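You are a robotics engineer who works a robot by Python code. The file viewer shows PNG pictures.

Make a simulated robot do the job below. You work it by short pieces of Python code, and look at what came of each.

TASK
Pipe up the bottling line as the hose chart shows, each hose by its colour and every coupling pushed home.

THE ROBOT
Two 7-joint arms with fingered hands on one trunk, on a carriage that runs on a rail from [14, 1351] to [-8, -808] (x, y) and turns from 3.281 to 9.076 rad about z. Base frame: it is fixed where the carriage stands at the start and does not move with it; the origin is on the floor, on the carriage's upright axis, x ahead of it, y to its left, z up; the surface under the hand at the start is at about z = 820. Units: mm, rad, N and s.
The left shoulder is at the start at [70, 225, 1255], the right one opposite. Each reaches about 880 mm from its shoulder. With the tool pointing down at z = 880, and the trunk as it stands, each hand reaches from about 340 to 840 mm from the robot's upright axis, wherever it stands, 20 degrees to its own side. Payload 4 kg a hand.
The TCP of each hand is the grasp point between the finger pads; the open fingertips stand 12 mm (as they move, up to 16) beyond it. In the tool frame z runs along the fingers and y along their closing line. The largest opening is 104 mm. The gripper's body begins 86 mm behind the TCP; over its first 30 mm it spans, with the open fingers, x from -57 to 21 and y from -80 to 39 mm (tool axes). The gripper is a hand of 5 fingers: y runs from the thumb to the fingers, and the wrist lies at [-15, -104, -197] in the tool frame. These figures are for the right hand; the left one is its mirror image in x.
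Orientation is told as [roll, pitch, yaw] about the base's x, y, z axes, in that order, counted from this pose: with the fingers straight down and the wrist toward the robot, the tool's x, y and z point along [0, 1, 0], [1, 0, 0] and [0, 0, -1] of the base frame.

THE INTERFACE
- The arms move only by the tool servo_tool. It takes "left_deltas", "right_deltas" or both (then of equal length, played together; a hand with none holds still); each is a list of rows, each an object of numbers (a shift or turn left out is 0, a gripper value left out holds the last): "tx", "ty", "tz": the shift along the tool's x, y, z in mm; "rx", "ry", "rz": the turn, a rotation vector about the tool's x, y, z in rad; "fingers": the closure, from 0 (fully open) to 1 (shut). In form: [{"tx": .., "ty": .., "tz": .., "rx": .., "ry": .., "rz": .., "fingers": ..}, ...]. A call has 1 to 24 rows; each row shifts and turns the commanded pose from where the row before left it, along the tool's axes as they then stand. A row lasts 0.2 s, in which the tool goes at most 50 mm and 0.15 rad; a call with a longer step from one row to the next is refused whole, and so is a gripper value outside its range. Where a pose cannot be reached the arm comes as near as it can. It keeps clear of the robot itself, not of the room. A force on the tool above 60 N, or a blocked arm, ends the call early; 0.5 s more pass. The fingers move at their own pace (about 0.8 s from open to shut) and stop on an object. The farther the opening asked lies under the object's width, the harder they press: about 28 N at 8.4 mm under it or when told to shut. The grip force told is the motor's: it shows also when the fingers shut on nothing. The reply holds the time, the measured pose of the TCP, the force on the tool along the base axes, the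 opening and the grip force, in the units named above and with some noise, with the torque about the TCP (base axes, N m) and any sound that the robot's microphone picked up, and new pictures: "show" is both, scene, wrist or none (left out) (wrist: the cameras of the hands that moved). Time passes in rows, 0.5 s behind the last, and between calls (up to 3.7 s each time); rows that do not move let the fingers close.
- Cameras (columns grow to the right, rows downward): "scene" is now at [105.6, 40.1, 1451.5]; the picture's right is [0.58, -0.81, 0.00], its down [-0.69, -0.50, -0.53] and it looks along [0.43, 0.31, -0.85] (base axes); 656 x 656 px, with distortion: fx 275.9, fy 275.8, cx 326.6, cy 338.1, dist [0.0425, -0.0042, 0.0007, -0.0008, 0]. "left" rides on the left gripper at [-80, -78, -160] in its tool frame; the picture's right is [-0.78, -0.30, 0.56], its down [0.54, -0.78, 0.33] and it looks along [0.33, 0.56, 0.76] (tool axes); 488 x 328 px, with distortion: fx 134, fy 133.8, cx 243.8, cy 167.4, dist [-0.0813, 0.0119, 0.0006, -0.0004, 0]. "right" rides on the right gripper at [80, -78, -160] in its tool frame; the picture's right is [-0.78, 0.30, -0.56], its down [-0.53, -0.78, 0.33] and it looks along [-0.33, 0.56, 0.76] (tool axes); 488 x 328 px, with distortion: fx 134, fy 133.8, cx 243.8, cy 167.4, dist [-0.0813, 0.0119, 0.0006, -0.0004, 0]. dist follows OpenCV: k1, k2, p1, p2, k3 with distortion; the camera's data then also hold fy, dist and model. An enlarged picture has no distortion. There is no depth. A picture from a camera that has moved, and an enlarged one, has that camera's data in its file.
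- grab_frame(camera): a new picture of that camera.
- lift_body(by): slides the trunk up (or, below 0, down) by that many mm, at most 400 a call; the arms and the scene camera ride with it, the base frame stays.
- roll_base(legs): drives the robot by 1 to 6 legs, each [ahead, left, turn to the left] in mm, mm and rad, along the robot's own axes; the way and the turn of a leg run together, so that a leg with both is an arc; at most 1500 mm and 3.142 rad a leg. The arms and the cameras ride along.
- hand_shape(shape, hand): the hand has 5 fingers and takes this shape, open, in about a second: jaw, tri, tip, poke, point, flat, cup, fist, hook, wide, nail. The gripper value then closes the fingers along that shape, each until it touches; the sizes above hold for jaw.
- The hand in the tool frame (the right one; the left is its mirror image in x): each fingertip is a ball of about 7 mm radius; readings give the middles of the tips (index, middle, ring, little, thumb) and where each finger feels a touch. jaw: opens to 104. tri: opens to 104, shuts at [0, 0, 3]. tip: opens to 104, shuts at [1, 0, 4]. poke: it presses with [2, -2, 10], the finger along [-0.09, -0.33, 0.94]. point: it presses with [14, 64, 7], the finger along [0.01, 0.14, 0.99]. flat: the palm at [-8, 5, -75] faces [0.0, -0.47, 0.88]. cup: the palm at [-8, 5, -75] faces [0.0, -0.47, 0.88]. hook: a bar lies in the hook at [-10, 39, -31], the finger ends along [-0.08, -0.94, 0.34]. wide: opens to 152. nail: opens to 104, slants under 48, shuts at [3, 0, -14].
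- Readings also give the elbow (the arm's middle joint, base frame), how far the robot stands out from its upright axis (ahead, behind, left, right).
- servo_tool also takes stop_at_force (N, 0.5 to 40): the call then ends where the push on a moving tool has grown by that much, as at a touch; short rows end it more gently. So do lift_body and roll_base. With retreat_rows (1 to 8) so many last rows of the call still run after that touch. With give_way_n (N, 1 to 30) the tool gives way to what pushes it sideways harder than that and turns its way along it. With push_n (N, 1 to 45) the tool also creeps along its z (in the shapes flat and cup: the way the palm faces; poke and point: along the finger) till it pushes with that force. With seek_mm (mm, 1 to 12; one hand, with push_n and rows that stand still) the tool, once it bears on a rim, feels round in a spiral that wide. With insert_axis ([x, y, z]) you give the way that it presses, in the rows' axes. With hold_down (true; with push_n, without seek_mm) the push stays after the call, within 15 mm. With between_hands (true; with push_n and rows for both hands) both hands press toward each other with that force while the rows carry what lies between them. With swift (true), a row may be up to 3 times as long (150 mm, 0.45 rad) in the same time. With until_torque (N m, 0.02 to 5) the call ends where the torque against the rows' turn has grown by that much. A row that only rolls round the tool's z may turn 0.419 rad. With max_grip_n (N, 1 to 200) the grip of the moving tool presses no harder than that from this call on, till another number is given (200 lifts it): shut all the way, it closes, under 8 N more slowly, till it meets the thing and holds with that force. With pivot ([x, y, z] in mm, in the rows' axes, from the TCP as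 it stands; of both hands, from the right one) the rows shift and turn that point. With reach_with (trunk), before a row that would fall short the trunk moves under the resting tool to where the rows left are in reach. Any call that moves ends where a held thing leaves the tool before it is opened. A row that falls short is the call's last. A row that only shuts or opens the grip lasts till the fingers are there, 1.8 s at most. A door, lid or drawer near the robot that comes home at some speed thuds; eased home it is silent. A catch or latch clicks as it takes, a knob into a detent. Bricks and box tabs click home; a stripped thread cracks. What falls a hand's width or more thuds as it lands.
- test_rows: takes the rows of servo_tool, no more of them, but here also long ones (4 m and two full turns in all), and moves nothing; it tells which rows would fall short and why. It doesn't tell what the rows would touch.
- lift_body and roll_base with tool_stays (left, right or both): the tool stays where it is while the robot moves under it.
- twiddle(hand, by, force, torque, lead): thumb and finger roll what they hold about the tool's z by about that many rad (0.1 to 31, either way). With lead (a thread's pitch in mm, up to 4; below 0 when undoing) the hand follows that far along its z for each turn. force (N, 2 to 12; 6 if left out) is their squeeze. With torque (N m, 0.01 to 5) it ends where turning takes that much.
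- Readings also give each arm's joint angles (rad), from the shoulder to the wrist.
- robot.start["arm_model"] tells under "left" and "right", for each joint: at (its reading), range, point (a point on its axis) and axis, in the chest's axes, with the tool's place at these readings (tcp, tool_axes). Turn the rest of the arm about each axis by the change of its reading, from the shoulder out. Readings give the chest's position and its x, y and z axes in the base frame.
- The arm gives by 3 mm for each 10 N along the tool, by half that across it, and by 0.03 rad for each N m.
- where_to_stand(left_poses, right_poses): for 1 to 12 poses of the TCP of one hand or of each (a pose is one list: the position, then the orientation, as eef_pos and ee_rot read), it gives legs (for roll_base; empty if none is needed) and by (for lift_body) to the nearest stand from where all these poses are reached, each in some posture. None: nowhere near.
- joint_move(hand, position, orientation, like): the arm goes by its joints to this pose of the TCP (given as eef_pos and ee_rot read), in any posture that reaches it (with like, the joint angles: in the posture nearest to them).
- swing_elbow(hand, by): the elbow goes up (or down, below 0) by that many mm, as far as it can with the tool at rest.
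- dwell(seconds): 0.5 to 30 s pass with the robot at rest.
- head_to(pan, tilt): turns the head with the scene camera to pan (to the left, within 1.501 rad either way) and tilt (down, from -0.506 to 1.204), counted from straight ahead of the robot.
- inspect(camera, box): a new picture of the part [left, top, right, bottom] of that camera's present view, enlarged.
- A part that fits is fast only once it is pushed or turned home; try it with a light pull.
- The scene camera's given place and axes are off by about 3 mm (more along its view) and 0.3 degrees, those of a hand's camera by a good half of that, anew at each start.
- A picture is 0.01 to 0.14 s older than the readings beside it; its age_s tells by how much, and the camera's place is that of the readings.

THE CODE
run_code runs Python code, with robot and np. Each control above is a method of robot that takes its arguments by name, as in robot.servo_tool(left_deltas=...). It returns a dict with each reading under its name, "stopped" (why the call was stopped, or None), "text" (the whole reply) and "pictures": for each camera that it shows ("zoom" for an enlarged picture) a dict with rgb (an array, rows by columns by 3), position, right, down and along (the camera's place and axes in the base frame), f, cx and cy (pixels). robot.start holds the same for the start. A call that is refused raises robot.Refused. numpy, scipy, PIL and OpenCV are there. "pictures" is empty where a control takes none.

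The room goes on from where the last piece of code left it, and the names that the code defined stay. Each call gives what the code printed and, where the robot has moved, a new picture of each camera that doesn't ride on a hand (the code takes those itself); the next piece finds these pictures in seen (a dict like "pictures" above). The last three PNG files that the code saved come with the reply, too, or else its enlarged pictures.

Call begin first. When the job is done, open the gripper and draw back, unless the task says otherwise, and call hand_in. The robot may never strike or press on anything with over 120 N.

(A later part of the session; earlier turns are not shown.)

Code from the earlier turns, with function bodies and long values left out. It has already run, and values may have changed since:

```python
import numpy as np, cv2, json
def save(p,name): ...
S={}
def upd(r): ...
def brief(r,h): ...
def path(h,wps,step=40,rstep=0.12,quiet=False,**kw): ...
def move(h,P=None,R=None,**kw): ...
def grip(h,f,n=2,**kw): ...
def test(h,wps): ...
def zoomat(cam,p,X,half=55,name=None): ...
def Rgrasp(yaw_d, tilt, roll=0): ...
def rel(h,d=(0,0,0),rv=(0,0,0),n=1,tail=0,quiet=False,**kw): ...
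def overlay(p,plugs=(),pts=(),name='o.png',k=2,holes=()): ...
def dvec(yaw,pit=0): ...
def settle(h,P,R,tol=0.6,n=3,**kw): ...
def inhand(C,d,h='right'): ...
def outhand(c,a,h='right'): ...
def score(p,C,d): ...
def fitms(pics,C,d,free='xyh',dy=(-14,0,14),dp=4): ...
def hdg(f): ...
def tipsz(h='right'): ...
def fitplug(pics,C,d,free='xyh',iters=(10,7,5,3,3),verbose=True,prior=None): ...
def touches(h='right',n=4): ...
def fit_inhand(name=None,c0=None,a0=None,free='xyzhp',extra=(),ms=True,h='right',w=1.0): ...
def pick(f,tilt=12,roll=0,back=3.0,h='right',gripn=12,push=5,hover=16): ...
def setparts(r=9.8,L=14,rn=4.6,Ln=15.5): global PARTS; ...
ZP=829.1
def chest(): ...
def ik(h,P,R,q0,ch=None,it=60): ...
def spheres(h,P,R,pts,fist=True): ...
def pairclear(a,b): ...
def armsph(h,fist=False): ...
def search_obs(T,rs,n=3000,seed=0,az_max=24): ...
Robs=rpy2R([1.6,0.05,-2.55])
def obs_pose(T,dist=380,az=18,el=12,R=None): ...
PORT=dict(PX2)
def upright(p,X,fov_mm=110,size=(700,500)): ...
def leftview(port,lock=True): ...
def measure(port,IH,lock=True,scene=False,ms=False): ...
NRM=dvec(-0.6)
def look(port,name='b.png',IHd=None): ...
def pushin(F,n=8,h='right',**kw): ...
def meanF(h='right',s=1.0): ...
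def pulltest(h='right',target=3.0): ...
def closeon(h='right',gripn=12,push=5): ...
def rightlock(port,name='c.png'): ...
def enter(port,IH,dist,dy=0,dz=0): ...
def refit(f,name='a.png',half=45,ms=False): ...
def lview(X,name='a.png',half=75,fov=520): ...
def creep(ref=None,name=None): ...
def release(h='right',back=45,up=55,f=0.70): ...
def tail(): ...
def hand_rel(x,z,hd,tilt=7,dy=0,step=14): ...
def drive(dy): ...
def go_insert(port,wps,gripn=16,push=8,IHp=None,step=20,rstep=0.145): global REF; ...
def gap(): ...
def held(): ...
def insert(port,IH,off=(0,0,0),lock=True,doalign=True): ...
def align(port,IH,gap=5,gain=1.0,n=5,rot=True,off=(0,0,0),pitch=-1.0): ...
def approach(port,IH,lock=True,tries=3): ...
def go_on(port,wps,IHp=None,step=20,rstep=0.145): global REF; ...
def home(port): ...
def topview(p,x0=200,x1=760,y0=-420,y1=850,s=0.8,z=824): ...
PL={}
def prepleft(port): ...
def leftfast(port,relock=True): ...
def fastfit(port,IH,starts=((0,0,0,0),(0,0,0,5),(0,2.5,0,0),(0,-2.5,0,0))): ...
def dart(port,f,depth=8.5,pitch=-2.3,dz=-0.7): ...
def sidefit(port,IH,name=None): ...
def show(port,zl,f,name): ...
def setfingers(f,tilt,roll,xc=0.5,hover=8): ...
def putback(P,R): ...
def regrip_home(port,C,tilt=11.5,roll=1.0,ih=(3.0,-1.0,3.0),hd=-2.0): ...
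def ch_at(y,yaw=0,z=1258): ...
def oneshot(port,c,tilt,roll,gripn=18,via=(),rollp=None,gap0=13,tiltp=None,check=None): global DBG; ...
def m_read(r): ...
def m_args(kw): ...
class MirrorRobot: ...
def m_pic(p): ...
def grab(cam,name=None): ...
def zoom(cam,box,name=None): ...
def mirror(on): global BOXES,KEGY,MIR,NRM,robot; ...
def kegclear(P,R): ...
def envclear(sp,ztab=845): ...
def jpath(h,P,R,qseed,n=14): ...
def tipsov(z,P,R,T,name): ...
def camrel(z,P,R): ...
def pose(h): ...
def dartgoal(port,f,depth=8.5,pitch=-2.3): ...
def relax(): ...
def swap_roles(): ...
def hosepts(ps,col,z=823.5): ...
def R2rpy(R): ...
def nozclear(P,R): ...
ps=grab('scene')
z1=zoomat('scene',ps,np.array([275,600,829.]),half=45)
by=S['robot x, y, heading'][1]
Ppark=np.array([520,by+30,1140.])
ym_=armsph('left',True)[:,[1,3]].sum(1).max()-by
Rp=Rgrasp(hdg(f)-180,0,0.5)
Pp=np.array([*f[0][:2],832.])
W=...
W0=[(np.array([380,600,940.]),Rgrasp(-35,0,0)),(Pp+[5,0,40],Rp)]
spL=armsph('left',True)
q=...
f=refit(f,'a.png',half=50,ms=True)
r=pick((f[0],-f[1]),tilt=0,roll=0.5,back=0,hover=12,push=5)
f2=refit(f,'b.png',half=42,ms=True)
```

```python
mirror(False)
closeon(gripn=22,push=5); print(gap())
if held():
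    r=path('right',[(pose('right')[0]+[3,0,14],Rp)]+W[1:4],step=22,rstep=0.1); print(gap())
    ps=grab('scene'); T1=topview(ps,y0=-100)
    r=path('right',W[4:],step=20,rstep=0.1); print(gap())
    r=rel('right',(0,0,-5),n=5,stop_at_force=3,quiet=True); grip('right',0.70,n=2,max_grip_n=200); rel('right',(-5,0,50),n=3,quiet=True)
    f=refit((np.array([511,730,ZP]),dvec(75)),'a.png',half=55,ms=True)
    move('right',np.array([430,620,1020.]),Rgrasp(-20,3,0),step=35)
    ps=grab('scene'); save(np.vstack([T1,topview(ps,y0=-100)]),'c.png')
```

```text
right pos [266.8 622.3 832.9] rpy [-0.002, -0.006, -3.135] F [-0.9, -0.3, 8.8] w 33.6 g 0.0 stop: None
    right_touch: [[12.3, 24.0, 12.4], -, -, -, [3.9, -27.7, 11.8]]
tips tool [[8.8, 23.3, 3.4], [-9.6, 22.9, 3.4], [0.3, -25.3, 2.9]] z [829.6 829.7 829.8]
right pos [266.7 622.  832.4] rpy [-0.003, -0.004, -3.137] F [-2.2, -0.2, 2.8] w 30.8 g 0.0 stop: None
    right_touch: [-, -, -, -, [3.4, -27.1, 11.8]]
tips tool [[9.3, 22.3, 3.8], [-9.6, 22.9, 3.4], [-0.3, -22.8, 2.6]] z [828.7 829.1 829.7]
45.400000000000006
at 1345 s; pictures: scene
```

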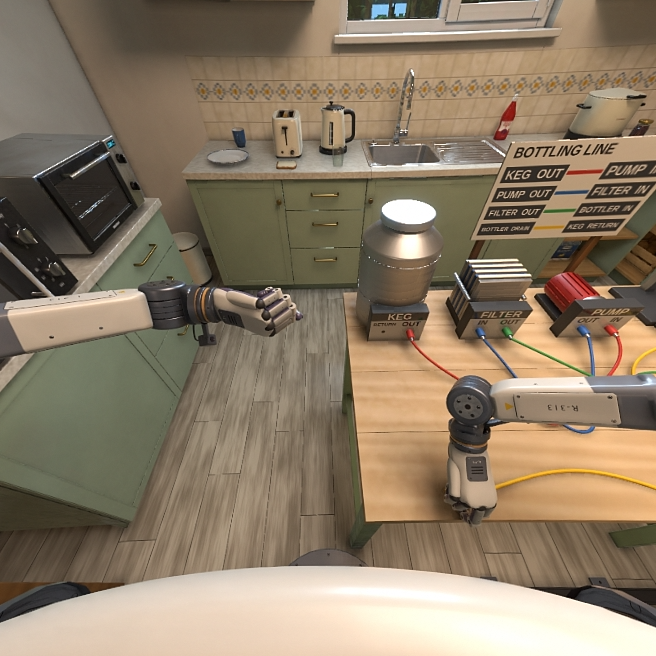

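```python
mirror(False)
r=upd(robot.dwell(seconds=0.5)); brief(r,'right'); tipsz('right')
r=upd(robot.servo_tool(right_deltas=[{'fingers':1.0},{},{},{}],push_n=4,max_grip_n=22)); print('\n'.join(l for l in r['text'].split('\n') if not l.startswith('left'))); print(gap())
zoom('right',[195,150,290,214],'a.png');
```

```text
right pos [266.4 622.2 832. ] rpy [-0.003, -0.004, -3.135] F [0.0, 0.1, 2.0] w 33.5 g 0.0 stop: None
    right_touch: [[12.7, 23.1, 11.5], -, -, -, [3.7, -27.6, 12.4]]
tips tool [[9.3, 22.3, 3.8], [-9.6, 22.9, 3.4], [0.0, -23.5, 2.5]] z [828.3 828.7 829.4]
time_s: 1347.5
right_eef_pos: [266.9, 622.2, 832.4]
right_ee_rot: [-0.003, 0.002, -3.136]
right_contact_force: [0.6, 0.4, 4.1]
right_mean force: [-0.18, -0.07, 4.37]
right_moment: [-0.01, -0.13, 0.01]
right_gripper_width: 31.1
right_gripper_force: 0.1
right_shape: tri
right_fingertips: [[9.3, 22.9, 3.9], [-9.6, 22.9, 3.4], [-25.1, -6.9, -55.5], [-36.0, -8.2, -62.4], [0.0, -23.5, 2.5]]
right_touch: [-, -, -, -, [3.5, -27.1, 11.9]]
right_joint angles: [1.333, 0.976, -2.079, 2.032, -1.452, 1.349, 0.948]
right_elbow: [254.0, 391.3, 1202.3]
right joints allow a turn about the tool's z of: [1.92, -2.269]
trunk travel left (down, up): [-756.0, 184.0]
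robot x, y, heading: [10.7, 896.7, -0.036]
stands out: [537.0, 228.0, 674.0, 1932.0]
chest position: [9.5, 900.5, 1260.7]
chest axes: [[0.9992, -0.0392, 0.0004], [0.0392, 0.9992, -0.0003], [-0.0004, 0.0003, 1.0]]
head pan, tilt: [0.002, 0.848]
46.4
at 1348 s; pictures: scene, a.png
```

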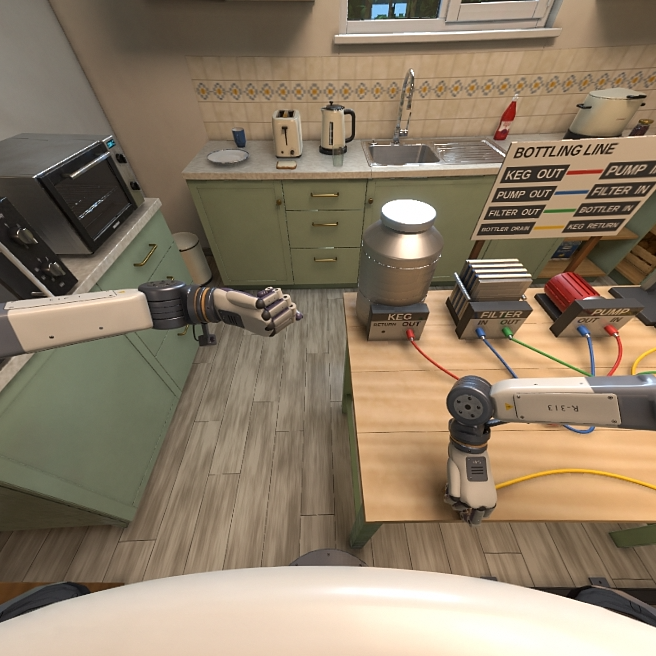

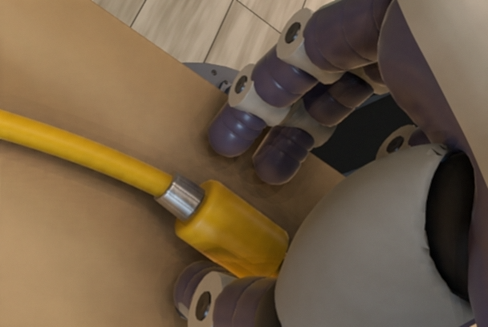

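```python
mirror(False)
grip('right',0.62,n=1,max_grip_n=200)
rel('right',(0,0,5),n=1,quiet=True); grip('right',0.70,n=1)
f=refit(f2,'a.png',half=42,ms=True)
Rp=Rgrasp(hdg(f)-180,3.5,0.3)
r=pick((f[0],-f[1]),tilt=3.5,roll=0.3,back=0,hover=6,push=4)
r=upd(robot.servo_tool(right_deltas=[{'fingers':1.0},{},{},{}],push_n=4,max_grip_n=22)); brief(r,'right'); tipsz('right'); print(gap())
zoom('right',[195,150,290,214],'b.png');
```

```text
right pos [267.3 621.4 831.2] rpy [-0.002, -0.006, -3.133] F [-0.3, 0.1, 4.3] w 34.4 g 0.1 stop: None
    right_touch: [[11.2, 23.0, 11.8], -, -, -, [4.2, -23.0, 11.6]]
right pos [267.5 623.5 836.1] rpy [-0.002, -0.006, -3.133] F [-0.1, -0.8, -0.2] w 30.4 g 0.1 stop: None
score 12.5 fit [271.8 624.3 829.1] yaw 87.2 pitch 0.0 med res 0.83 n 60
xy error [-0.4 -0.9]
right pos [272.1 626.  832.3] rpy [0.062, -0.006, 3.09] F [-0.2, 0.5, 0.1] w 30.2 g 0.1 stop: stopped in row 8 (right hand): the force on the tool changed by as much as was asked; the commanded pose now lies on the row's line, as far along as the tool got
    right_touch: [-, -, -, -, [3.3, -27.8, 11.9]]
right pos [271.6 625.6 831.7] rpy [0.062, -0.007, 3.089] F [0.5, -0.9, 2.5] w 28.7 g 0.0 stop: None
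    right_touch: [-, [-12.8, 18.3, 11.2], -, -, [4.1, -22.3, 10.6]]
tips tool [[7.7, 20.6, 4.0], [-9.0, 19.8, 3.0], [0.1, -19.0, 2.1]] z [828.3 828.3 829.5]
in hand [ 1.1 -0.2  2.7] tilt 3.6 skew -0.2
right pos [271.8 625.2 832.1] rpy [0.062, -0.007, 3.089] F [0.4, 0.4, 1.2] w 13.9 g 21.8 stop: None
    right_touch: [[8.6, 9.8, 3.7], [-10.2, 10.0, 3.1], -, -, [-0.3, -9.4, 2.4]]
tips tool [[10.1, 14.3, 4.8], [-9.2, 14.4, 2.4], [0.8, -13.9, 2.7]] z [828.  829.2 829.4]
28.25
at 1359 s; pictures: scene, a.png, b.png
```

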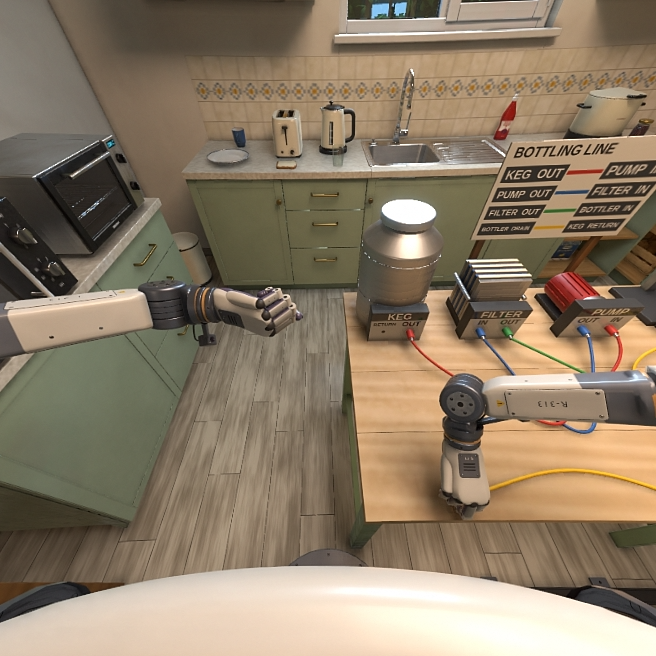

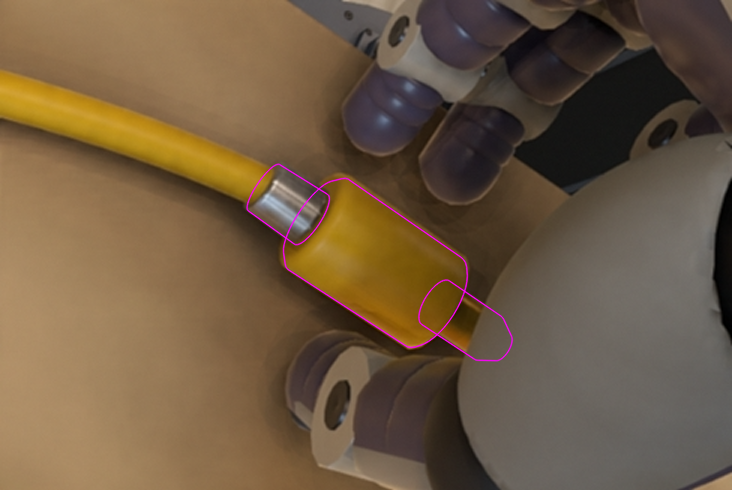

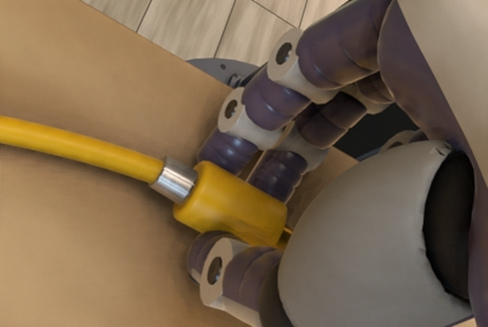

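```python
mirror(False)
W=[(pose('right')[0]+[3,0,14],pose('right')[1]),(np.array([340,670,854.]),Rgrasp(-93,0,0.5)),(np.array([430,740,856.]),Rgrasp(-96,0,0.5)),(np.array([505,770,854.]),Rgrasp(-99,0,0.5)),(np.array([510,730,836.]),Rgrasp(-99,3.5,0.3))]
r=test('right',W)
if held() and 'every row' in r['text']:
    r=path('right',W[:4],step=22,rstep=0.1); print(gap())
    ps=grab('scene'); T1=topview(ps,y0=-100)
    r=path('right',W[4:],step=20,rstep=0.1); print(gap())
    r=rel('right',(0,0,-5),n=5,stop_at_force=3,quiet=True); grip('right',0.70,n=2,max_grip_n=200); rel('right',(-5,0,50),n=3,quiet=True)
    f=refit((np.array([511,730,ZP]),dvec(75)),'a.png',half=55,ms=True)
    move('right',np.array([430,620,1020.]),Rgrasp(-20,3,0),step=35)
    ps=grab('scene'); save(np.vstack([T1,topview(ps,y0=-100)]),'c.png')
```

```text
every row is in reach
right fingertips at the last pose, as now bent (base frame): [[495.0, 723.0, 833.0], [498.0, 741.0, 833.0], [521.0, 757.0, 893.0], [524.0, 768.0, 898.0], [524.0, 727.0, 834.0]]
right pos [504.6 770.2 856.3] rpy [0.0, -0.004, 2.981] F [1.0, 0.1, -0.1] w 13.9 g 22.0 stop: None
    right_touch: [[8.6, 10.0, 4.5], [-8.5, 8.8, 2.6], -, -, [0.8, -8.8, 2.9]]
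27.9
right pos [511.  728.7 834.1] rpy [0.06, -0.004, 2.983] F [-0.6, 0.6, -0.6] w 13.9 g 22.0 stop: None
    right_touch: [[7.0, 10.3, 3.8], [-9.4, 8.5, 2.0], -, -, [-0.5, -9.0, 1.8]]
27.85
right pos [510.2 729.  831.7] rpy [0.06, -0.002, 2.983] F [-0.1, 0.0, -0.1] w 14.0 g 22.0 stop: stopped in row 5 (right hand): the force on the tool changed by as much as was asked; the commanded pose now lies on the row's line, as far along as the tool got
    right_touch: [[8.6, 10.0, 3.9], [-9.2, 9.1, 2.0], -, -, [-0.6, -9.4, 2.1]]
right pos [510.3 729.  832.2] rpy [0.06, -0.004, 2.983] F [0.8, -1.1, 2.2] w 33.6 g 0.0 stop: None
    right_touch: [-, [-12.6, 22.3, 11.8], -, -, -]
score 13.6 fit [520.5 727.5 829.1] yaw 76.7 pitch 0.0 med res 0.47 n 58
right pos [ 431.5  618.9 1017.2] rpy [0.05, 0.002, -1.911] F [-0.3, 0.0, -0.3] w 33.1 g 0.0 stop: None
at 1371 s; pictures: scene, a.png, c.png
```

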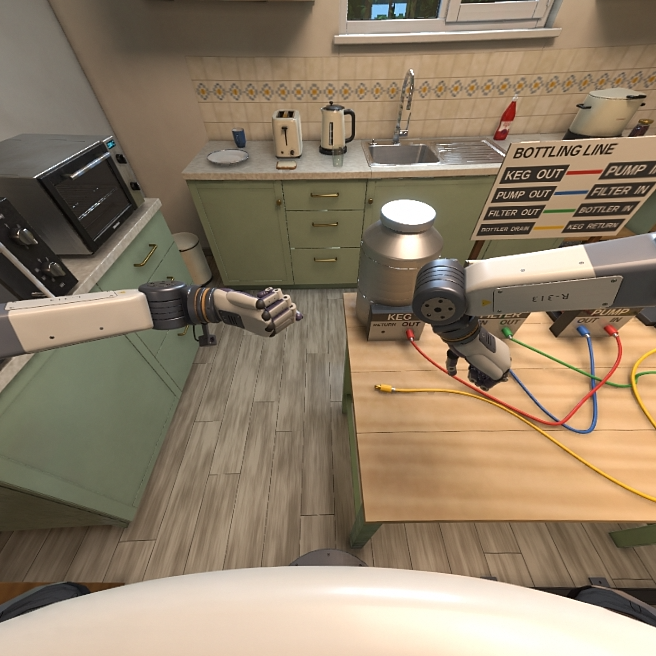

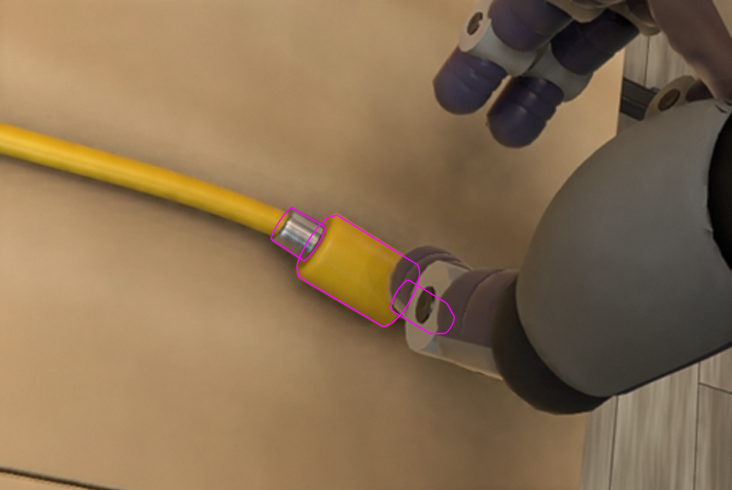

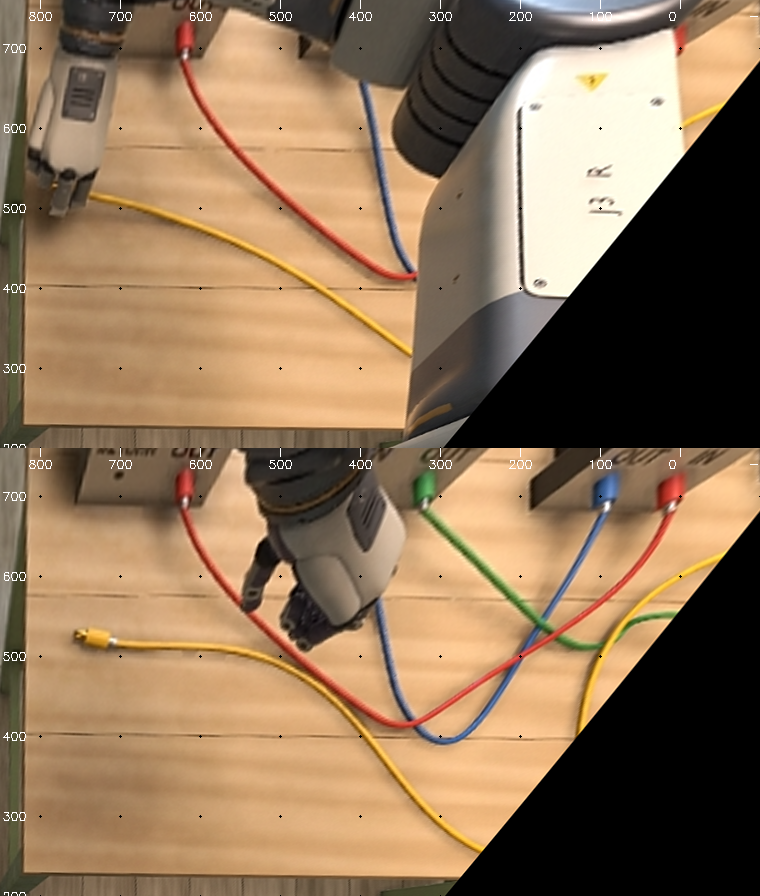

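```python
mirror(False); port='KEG_RET'
move('right',np.array([555,700,900.]),Rgrasp(5,10,0),step=30,quiet=True)
X=rightlock(port,'a.png')
if abs(X[1]-PORT[port][1])<4: PORT[port][1]+=0.5*(X[1]-PORT[port][1])
Pl,Rl,ql=obs_pose(PORT[port]-[12,0,0],dist=420,az=18,el=9)
r=test('left',[(Pl+[0,30,60],Rl),(Pl,Rl)])
TILT,ROLL=8.5,1.6; Rp=Rgrasp(hdg(f),TILT,ROLL); Pp=np.array([*f[0][:2],833])
R1=Rgrasp(0.5,8,3); P1=PORT[port]-14*NRM-R1@np.array([31.5,-2,8.])
via=[(np.array([560,728,850.]),Rgrasp(35,9,2))]
W=[(Pp+[0,0,35],Rp),(Pp,Rp)]+via+[(P1,R1),(P1+25*NRM,Rgrasp(-4,0,3)),(P1+30*NRM,Rgrasp(-1,12,2))]
r2=test('right',W); q=np.array(S['right_joint angles']); qL,ptsL=ik('left',Pl,Rl,ql); spL=spheres('left',Pl,Rl,ptsL); print('ymax',spL[:,[1,3]].sum(1).max())
for P,R in W:
    q2,pts=ik('right',P,R,q)
    if q2 is None: print('no ik'); continue
    q=q2; print(np.round(q,2).tolist(),'pair %.0f keg %.0f'%(pairclear(spheres('right',P,R,pts),spL),kegclear(P,R)))
```

```text
hole by right cam - model [ 0.2 -1.1  0. ]
obs [ 568.2  930.6 1010.3] cam [ 548.5 1107.2  929.7] q [1.14, 0.81, -1.63, 1.48, 0.04, 0.91, -0.56] env 53 pair 83 img [0.71, 0.0]
every row is in reach
left fingertips at the last pose, as now bent (base frame): [[541.0, 981.0, 1003.0], [541.0, 982.0, 1019.0], [539.0, 988.0, 1034.0], [537.0, 991.0, 1046.0], [544.0, 936.0, 989.0]]
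every row is in reach
right fingertips at the last pose, as now bent (base frame): [[682.0, 686.0, 867.0], [664.0, 686.0, 863.0], [637.0, 719.0, 916.0], [624.0, 720.0, 921.0], [674.0, 733.0, 864.0]]
ymax 1413.771396520592
[1.73, 0.55, -2.48, 2.0, -2.72, 0.94, -0.8] pair 121 keg 267
no ik
[1.56, 0.36, -2.27, 1.71, -2.29, 1.34, -0.49] pair 63 keg 182
[1.48, 0.15, -2.12, 1.08, -1.9, 1.53, -0.51] pair 53 keg 46
[1.39, -0.02, -2.09, 0.61, -1.78, 1.59, -0.82] pair 84 keg 6
[1.46, 0.1, -2.14, 0.95, -1.9, 1.47, -0.52] pair 63 keg 29
at 1373 s; pictures: scene, a.png
```

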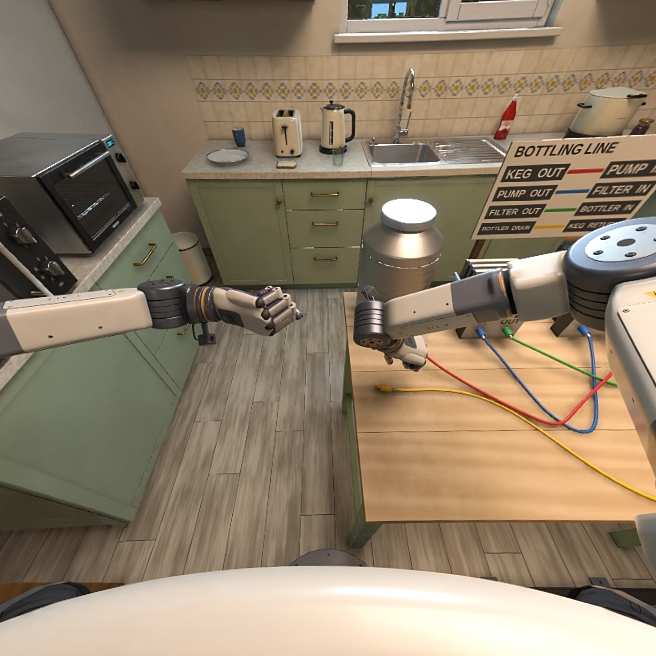

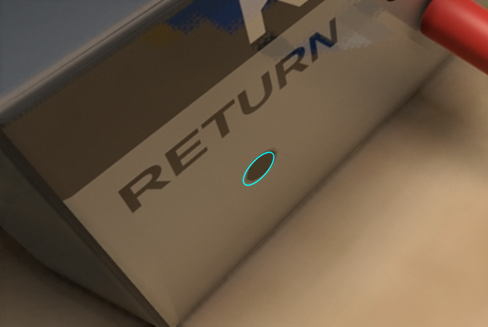

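```python
mirror(False)
Rq=Rgrasp(hdg(f),4,0.7)
Wc=[(np.array([500,765,848.]),Rgrasp(42,6,0.7)),(np.array([545,780,852.]),Rgrasp(2,6,0.7)),(np.array([628,740,852.]),Rgrasp(-10,7,0.7)),(np.array([596,716,836.]),Rgrasp(20,4,0.7))]
r=test('right',[(Pp+[0,-4,35],Rq),(Pp,Rq)]+Wc); print([round(kegclear(*w)) for w in Wc])
spL=armsph('left',True); q=np.array(S['right_joint angles'])
for P,R in Wc:
    q2,pts=ik('right',P,R,q); print(None if q2 is None else round(pairclear(spheres('right',P,R,pts),spL)))
if 'every row' in r['text']:
    rel('left',(0,60,30),n=2,quiet=True)
    move('right',Pp+[0,-4,35],Rq,step=30,quiet=True)
    f=refit(f,'a.png',half=50,ms=True)
    c=setfingers(f,4,0.7,xc=0.0,hover=12)
    closeon(gripn=22,push=5); print(gap())
    if held():
        path('right',[(pose('right')[0]+[0,0,10],pose('right')[1])]+Wc,step=20,rstep=0.11); print(gap())
        r=rel('right',(0,0,-5),n=5,stop_at_force=3,quiet=True); grip('right',0.66,n=2,max_grip_n=200); rel('right',(-3,0,30),n=3,quiet=True); grip('right',0.70,n=0)
        ph=grab('right'); zh=zoomat('right',ph,np.array([596,716,ZP]),half=50); save(zh['rgb'],'a.png')
        lview(np.array([520,600,830.]),'b.png',half=90,fov=600)
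```

```text
every row is in reach
right fingertips at the last pose, as now bent (base frame): [[613.0, 697.0, 833.0], [596.0, 691.0, 832.0], [567.0, 713.0, 889.0], [555.0, 710.0, 896.0], [588.0, 738.0, 833.0]]
[256, 158, 50, 108]
90
33
86
102
score 15.3 fit [517.  729.7 829.1] yaw 76.8 pitch 0.0 med res 0.47 n 69
xy error [ 0.9 -0.4]
right pos [516.9 728.5 832.6] rpy [0.071, -0.012, -0.235] F [0.8, -0.5, 0.0] w 28.7 g 7.1 stop: stopped in row 9 (right hand): the force on the tool changed by as much as was asked; the commanded pose now lies on the row's line, as far along as the tool got
right pos [516.8 728.8 833. ] rpy [0.071, -0.012, -0.237] F [-1.2, 0.0, 5.5] w 30.1 g 0.0 stop: None
    right_touch: [-, [-13.1, 21.3, 12.1], -, -, [0.3, -26.1, 11.8]]
tips tool [[8.7, 22.2, 4.7], [-8.7, 21.1, 4.5], [0.1, -24.1, 3.0]] z [829.2 828.1 829.7]
in hand [ 0.7 -0.1  4. ] tilt 4.1 skew -0.4
score 14.6 fit [519.6 728.8 829.1] yaw 76.0 pitch 0.0 med res 0.47 n 78
in hand [0.3 2.6 4. ] tilt 4.1 skew 0.5
shifted [ 3.3 -0.5  1.5]
score 15.5 fit [519.4 730.4 829.1] yaw 76.5 pitch 0.0 med res 1.00 n 79
in hand [ 1.3 -1.4  3.2] tilt 4.1 skew -0.1
right pos [521.1 729.6 831.9] rpy [0.068, -0.016, -0.236] F [-0.1, 0.2, 5.6] w 32.0 g 0.1 stop: None
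    right_touch: [-, [-13.0, 20.0, 12.1], -, -, [1.3, -26.4, 11.8]]
tips tool [[8.7, 22.2, 4.7], [-9.0, 21.5, 4.2], [-0.7, -24.2, 2.7]] z [828.2 827.4 828.8]
right pos [520.8 730.  831.8] rpy [0.072, -0.014, -0.235] F [-0.6, 0.7, 5.5] w 14.7 g 22.1 stop: None
    right_touch: [[9.3, 6.3, 4.3], [-10.1, 7.8, 4.3], -, -, [1.4, -16.5, 7.7]]
tips tool [[8.3, 11.6, 4.4], [-8.0, 12.6, 2.9], [-0.4, -17.8, 3.1]] z [828.2 828.5 828.4]
29.9
right pos [595.  715.1 832.9] rpy [0.068, -0.012, -1.218] F [-0.7, 0.2, -0.3] w 10.1 g 22.5 stop: None
    right_touch: [[7.3, 7.0, 4.1], [-7.8, 8.8, 2.5], -, -, [-0.1, -10.8, 2.5]]
27.15
right pos [595.1 715.6 832.5] rpy [0.063, -0.012, -1.221] F [0.1, -0.7, 0.5] w 10.1 g 22.2 stop: stopped in row 5 (right hand): the force on the tool changed by as much as was asked; the commanded pose now lies on the row's line, as far along as the tool got
    right_touch: [[8.3, 7.6, 3.6], [-7.6, 8.3, 3.0], -, -, [0.0, -11.0, 2.8]]
right pos [596.  714.6 831.4] rpy [0.063, -0.012, -1.221] F [-0.5, 0.9, 0.5] w 37.3 g 0.1 stop: None
right pos [592.8 715.5 862.1] rpy [0.063, -0.012, -1.221] F [0.3, 0.2, 0.5] w 29.3 g 0.0 stop: None
at 1396 s; pictures: scene, c.png, a.png, b.png
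```

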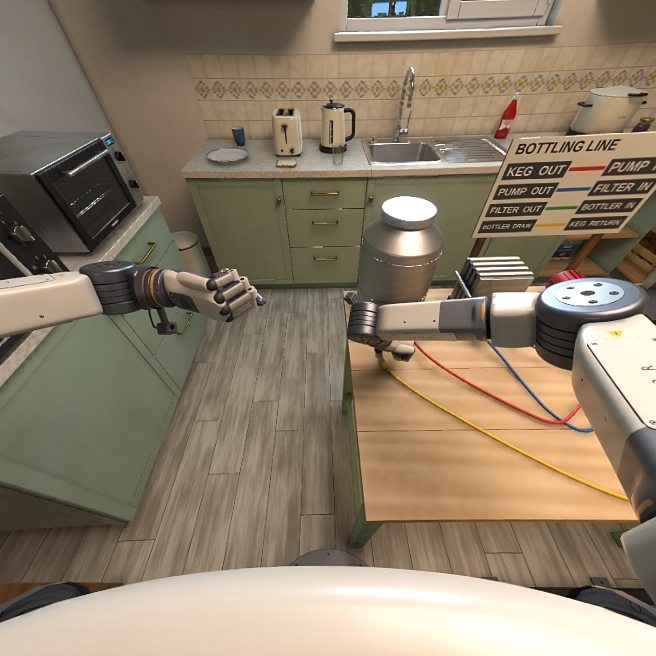

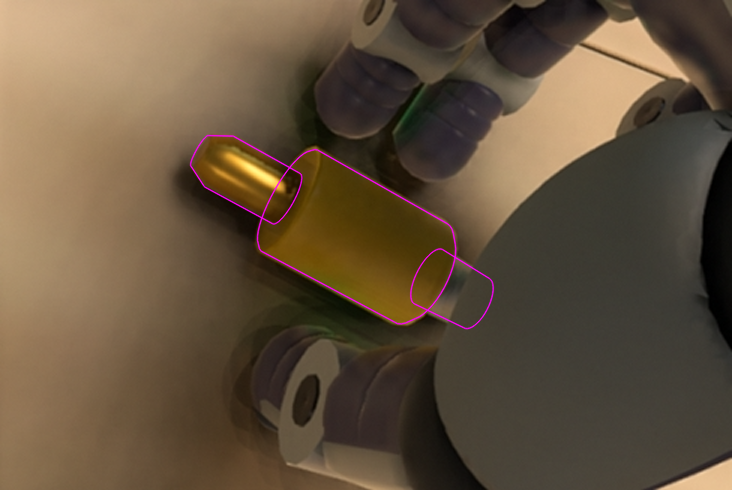

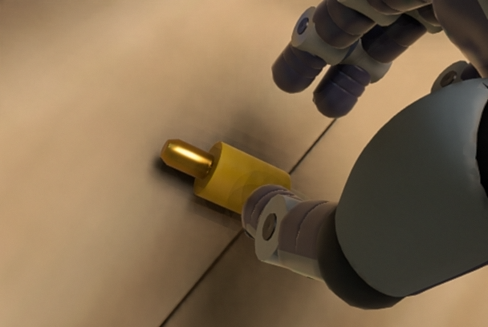

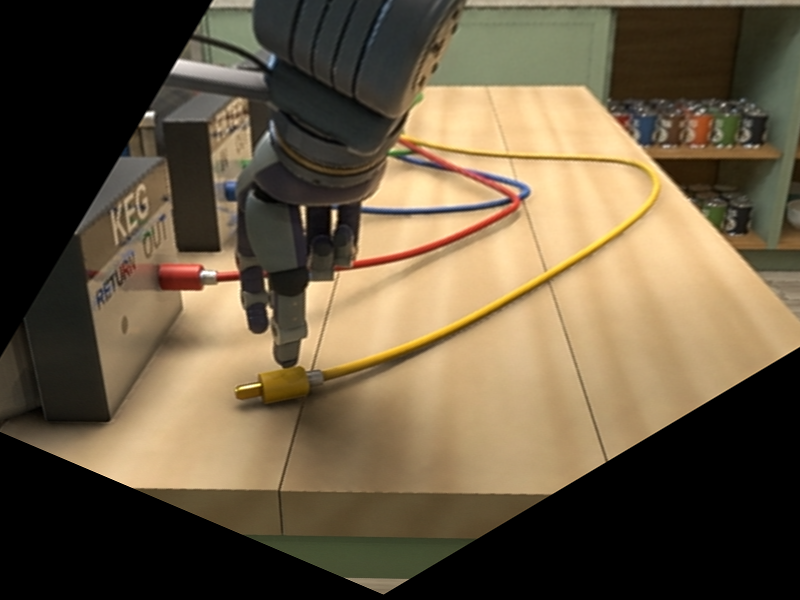

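```python
mirror(False)
f=fitms([zh],np.array([596,718,ZP]),dvec(22))
Pl,Rl,ql=obs_pose(PORT[port]-[12,0,0],dist=425,az=18,el=9)
r=test('left',[(Pl+[0,30,60],Rl),(Pl,Rl)])
if 'every row' in r['text']: path('left',[(Pl+[0,30,60],Rl),(Pl,Rl)],step=40)
print('pair',pairclear(armsph('left',True),armsph('right')),'ymax',armsph('left',True)[:,[1,3]].sum(1).max())
pl=grab('left'); zl=zoomat('left',pl,f[0],half=35); ph=grab('right'); zh=zoomat('right',ph,f[0],half=45)
f3=fitplug([zh,zl],*f,'xyzhp'); overlay(upright(zl,f[0]),[f3],name='a.png',k=1)
TILT,ROLL=8.5,1.6
c=setfingers(f,TILT,ROLL,xc=1.2,hover=12); print(S['right_touch'])
prepleft(port)
```

```text
score 16.3 fit [591.7 723.6 829.1] yaw 23.8 pitch 0.0 med res 0.47 n 70
obs [ 566.7  935.3 1011.1] cam [ 547.  1111.9  930.4] q [1.15, 0.82, -1.63, 1.5, 0.04, 0.91, -0.55] env 54 pair 66 img [0.71, 0.0]
every row is in reach
left fingertips at the last pose, as now bent (base frame): [[539.0, 985.0, 1003.0], [540.0, 986.0, 1019.0], [538.0, 991.0, 1034.0], [536.0, 995.0, 1046.0], [543.0, 940.0, 989.0]]
left pos [ 566.9  933.2 1009.8] rpy [1.604, 0.051, -2.553] F [-0.9, -0.1, 0.8] w 0.2 g 0.2 stop: None
pair 64.16453573189358 ymax 1409.4336437257111
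fit [591.1 722.7 827.7] yaw 23.8 pitch -0.6 med res 0.79 n 147
xy error [ 0.1 -0. ]
right pos [588.6 722.4 833.2] rpy [0.146, -0.029, -1.16] F [-0.7, -0.1, -0.1] w 31.0 g 0.1 stop: stopped in row 9 (right hand): the force on the tool changed by as much as was asked; the commanded pose now lies on the row's line, as far along as the tool got
right pos [588.7 722.3 833.5] rpy [0.146, -0.025, -1.159] F [-1.7, -0.4, 6.9] w 27.6 g 0.1 stop: None
    right_touch: [-, [-12.9, 20.9, 12.5], -, -, [-5.6, -25.0, 12.1]]
tips tool [[9.0, 21.7, 4.4], [-7.9, 21.4, 4.6], [-0.1, -23.1, 2.5]] z [831.  828.3 830.4]
in hand [ 2.6 -0.   4.8] tilt 8.4 skew -0.2
score 18.3 fit [589.9 723.8 829.1] yaw 23.3 pitch 0.0 med res 0.83 n 80
in hand [ 1.  -1.   4.6] tilt 8.4 skew 0.3
[None, [-12.9, 20.9, 12.5], None, None, [-5.6, -25.0, 12.1]]
left lock [0.6 0.1 0.4]
at 1404 s; pictures: scene, a.png, c.png, b.png
```

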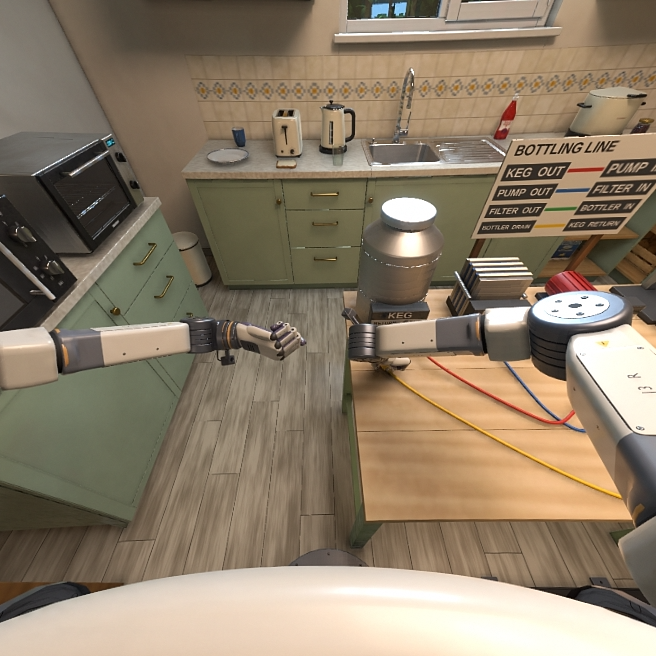

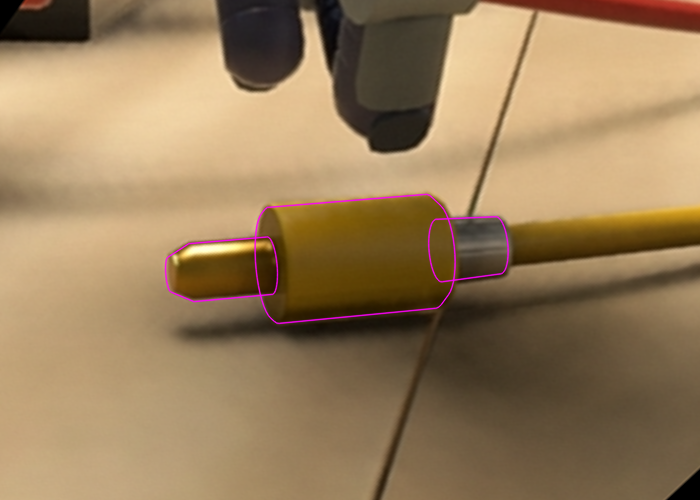

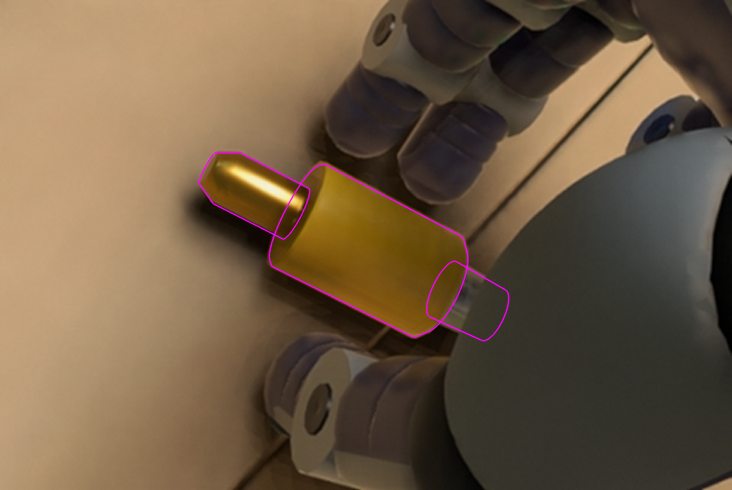

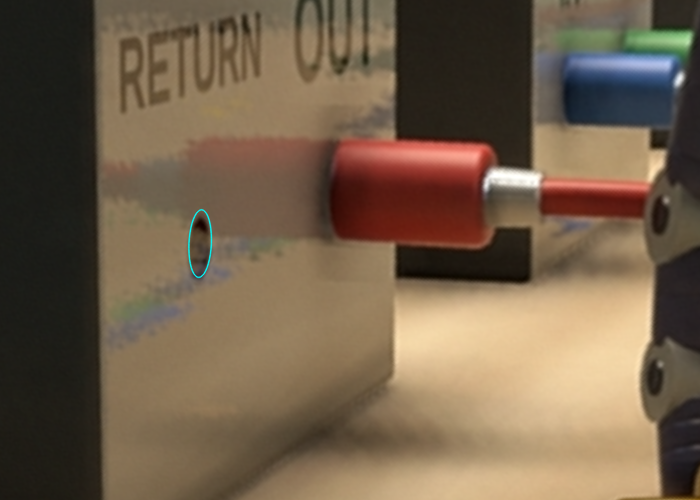

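```python
mirror(False)
res=oneshot(port,c,TILT,ROLL,via=[(np.array([608,720,856.]),Rgrasp(12,8.5,3))],rollp=5,gap0=14,tiltp=8.5,check=kegclear); print(res)
```

```text
right pos [590.  724.2 832.4] rpy [0.148, -0.028, -1.16] F [0.0, 0.5, 2.4] w 30.3 g 0.0 stop: None
    right_touch: [-, [-13.4, 21.1, 12.2], -, -, [-5.2, -25.4, 12.4]]
tips tool [[9.0, 21.7, 4.4], [-9.3, 23.9, 3.3], [-0.4, -24.1, 3.2]] z [830.  828.4 828.5]
right pos [590.1 723.8 832.1] rpy [0.148, -0.03, -1.16] F [0.4, -1.3, 3.5] w 12.3 g 18.3 stop: None
    right_touch: [[8.9, 7.3, 4.9], [-9.5, 8.8, 5.0], -, -, [-0.3, -12.2, 3.7]]
tips tool [[10.0, 10.2, 4.9], [-8.1, 13.5, 3.4], [-0.4, -15.3, 3.6]] z [829.  827.9 828. ]
right pos [641.4 708.  866. ] rpy [0.148, -0.083, -1.562] F [-1.1, -0.5, 0.5] w 10.5 g 17.9 stop: None
    right_touch: [[9.2, 5.2, 4.1], [-9.6, 8.6, 3.1], -, -, [-1.1, -11.7, 2.5]]
fit [641.6 711.  860.5] yaw 9.4 pitch 1.0 med res 0.59 n 135
in hand [-0.6 -3.4  5.2] tilt 6.8 skew -8.7
t 1.7 score 28.5 tip-port [-17.5   3.2  -3. ]
right pos [667.3 710.7 871.6] rpy [0.089, -0.092, -1.731] F [-2.8, 0.7, -0.5] w 9.7 g 18.2 stop: None
    right_touch: [[9.1, 6.1, 5.3], [-11.3, 8.7, 3.0], -, -, [0.1, -11.7, 3.4]]
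by reading tip-port [8.9 0.6 0.8]
t 4.0
clear 10.005404421088173
side view: tip-port [ 7.6  0.6 -0.4] pitch -1.8
right pos [668.6 712.3 870.9] rpy [0.094, -0.091, -1.73] F [-7.8, 0.3, 0.0] w 9.1 g 25.1 stop: None
    right_touch: [[6.6, 7.7, 3.7], [-10.1, 8.9, 2.5], -, -, [-2.0, -11.1, 3.4]]
moved [ 1.1 -1.   0.5] mean [-7.17, 0.97, -0.01]
chest position: [7.4, 900.9, 1256.3]
chest axes: [[0.9992, -0.0392, 0.0014], [0.0392, 0.9992, 0.0], [-0.0014, 0.0001, 1.0]]
head pan, tilt: [0.002, 0.848]
side view: tip-port [ 9.3  2.2 -1. ] pitch -2.3
(array([ 9.3,  2.2, -1. ]), np.float64(-2.3358726589824523), (array([668. , 715.2, 864.1]), array([ 1., -0., -0.])))
at 1413 s; pictures: scene, a.png, b.png, c.png
```

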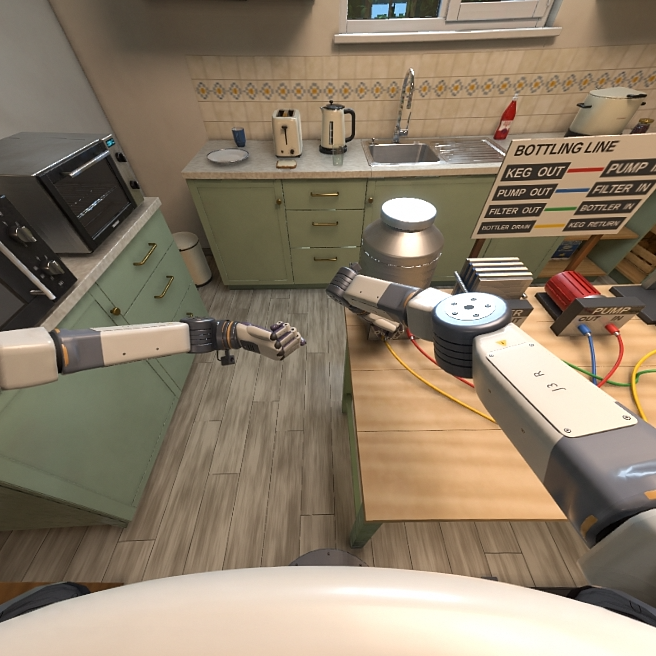

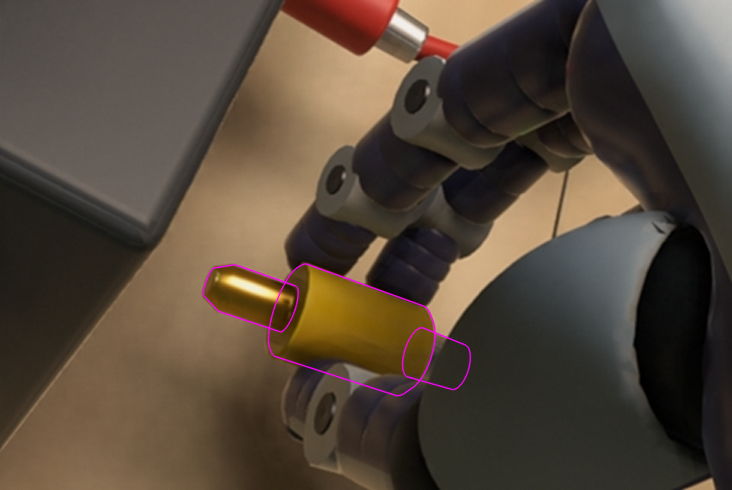

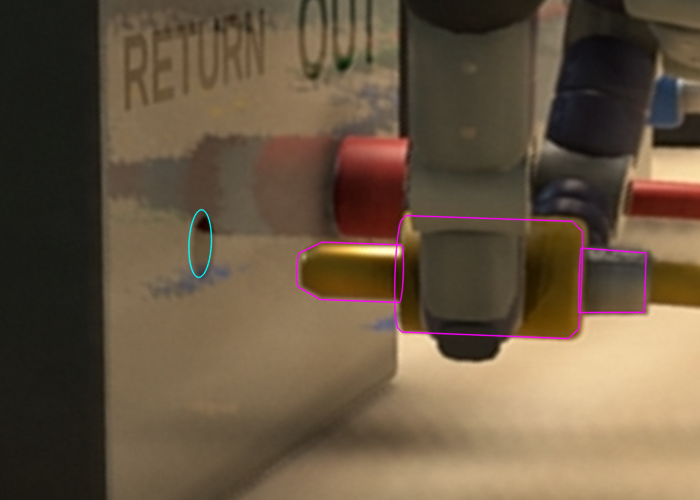

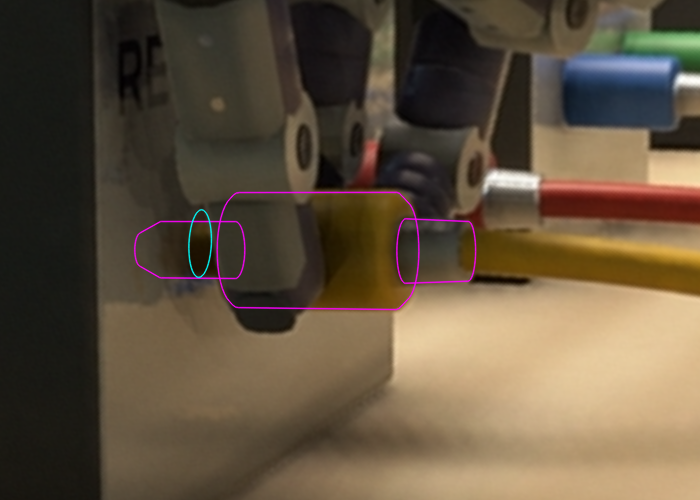

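```python
mirror(False)
relax()
C,d=outhand(*DBG['IH']); dep=(C+30*d-PORT[port])@NRM; print('depth by reading',dep,C,S['right_touch'])
z2=leftfast(port,False); f2=fitplug([z2],PORT[port]+(dep-30)*NRM,NRM,'xz',iters=(4,3)); show(port,z2,f2,'b.png'); print((f2[0]+30*NRM-PORT[port])); show(port,z2,None,'a.png')
```

```text
F [-9.1  0.6 -0.3] [668.6 712.3 870.9]
F [-7.   1.7 -0.4] [668.4 712.6 870.6]
F [-4.7  0.6  0. ] [668.2 712.8 870.6]
F [-2.   2.1 -0.2] [668.8 712.4 869. ]
F [-1.6  0.9 -0.6] [668.7 712.5 869. ]
F [ 0.   0.5 -0.3] [668.4 712.6 869. ]
depth by reading 10.047585398929476 [668.8 715.5 863.5] [[7.7, 6.8, 4.1], [-10.1, 8.3, 3.2], None, None, [0.0, -11.2, 3.4]]
fit [667.6 712.9 864.2] yaw -0.6 pitch 0.0 med res 0.60 n 49
[ 8.9 -0.1  0.3]
at 1418 s; pictures: scene, b.png, a.png
```

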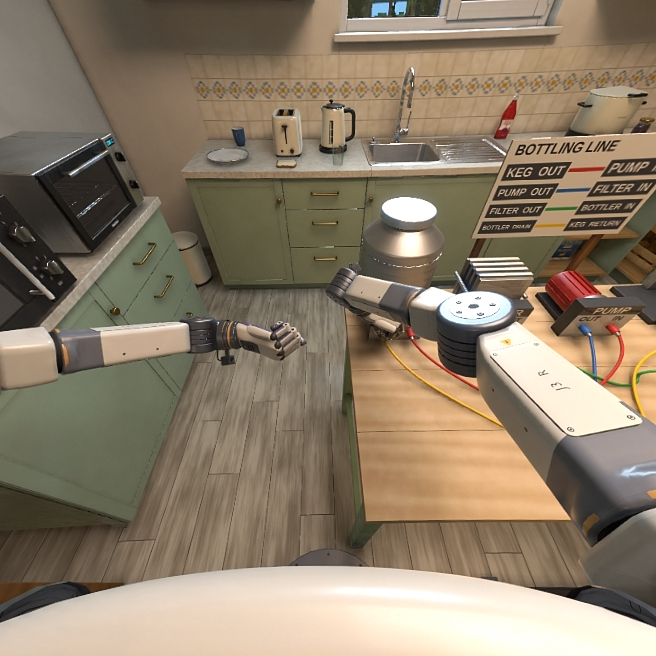

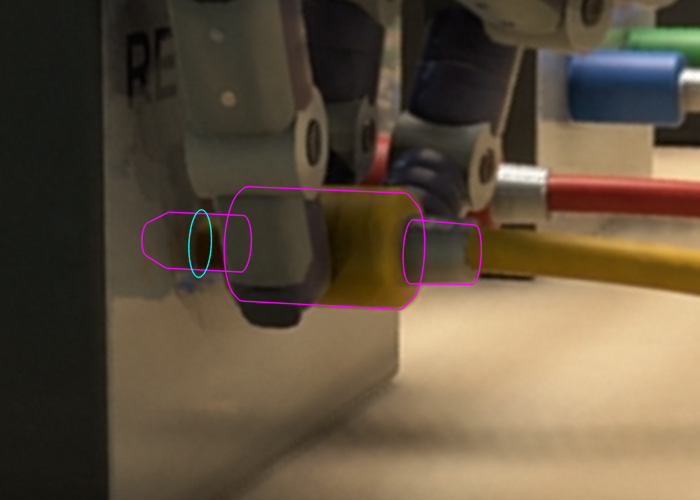

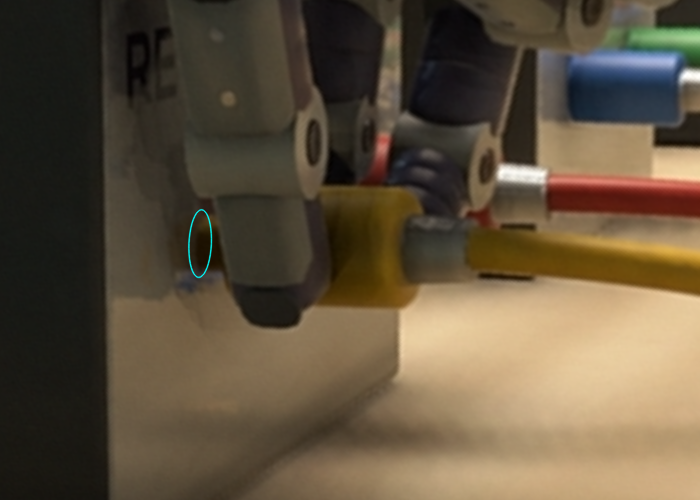

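```python
mirror(False)
C=PORT[port]+(9.6-30)*NRM; C[1]+=0.8
ok=regrip_home(port,C,tilt=11.5,roll=2.5,ih=(2.5,-1.0,3.0),hd=-1.5); print(ok,kegclear(*pose('right')))
```

```text
right pos [666.4 712.7 869.6] rpy [0.094, -0.092, -1.729] F [-0.1, -0.3, 1.0] w 26.5 g 0.1 stop: None
err [-0.8  0.4 -0.1]
right pos [665.5 712.1 866.6] rpy [0.2, -0.046, -1.601] F [-1.3, -0.3, 0.5] w 12.2 g 25.7 stop: None
    right_touch: [[9.1, 8.7, 4.5], [-8.3, 8.1, 3.1], -, -, [0.6, -9.6, 2.1]]
gap 28.3
right pos [668.2 712.8 866.5] rpy [0.196, -0.044, -1.603] F [-8.5, -3.2, 2.3] w 11.5 g 25.1 stop: None
    right_touch: [[9.5, 7.5, 4.4], [-7.4, 8.2, 3.2], -, -, [-0.5, -9.9, 2.2]]
moved [ 2.7  0.7 -0.1] mean [-6.27, -2.32, 0.66]
chest position: [7.7, 899.7, 1256.1]
chest axes: [[0.9992, -0.0392, 0.0017], [0.0392, 0.9992, 0.0003], [-0.0017, -0.0003, 1.0]]
head pan, tilt: [0.002, 0.848]
right pos [672.3 711.4 865.8] rpy [0.194, -0.045, -1.605] F [-17.8, -2.1, 2.6] w 12.0 g 25.1 stop: None
    right_touch: [[9.9, 8.4, 4.8], [-8.0, 8.4, 2.6], -, -, [0.5, -9.4, 2.3]]
    heard: snap
moved [ 4.1 -1.4 -0.7] mean [-12.96, -2.44, 1.9]
chest axes: [[0.9992, -0.0393, 0.0027], [0.0393, 0.9992, 0.0004], [-0.0027, -0.0003, 1.0]]
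head pan, tilt: [0.002, 0.848]
heard: snap
True 27.943695096659553
at 1427 s; pictures: scene, a.png, c.png
```

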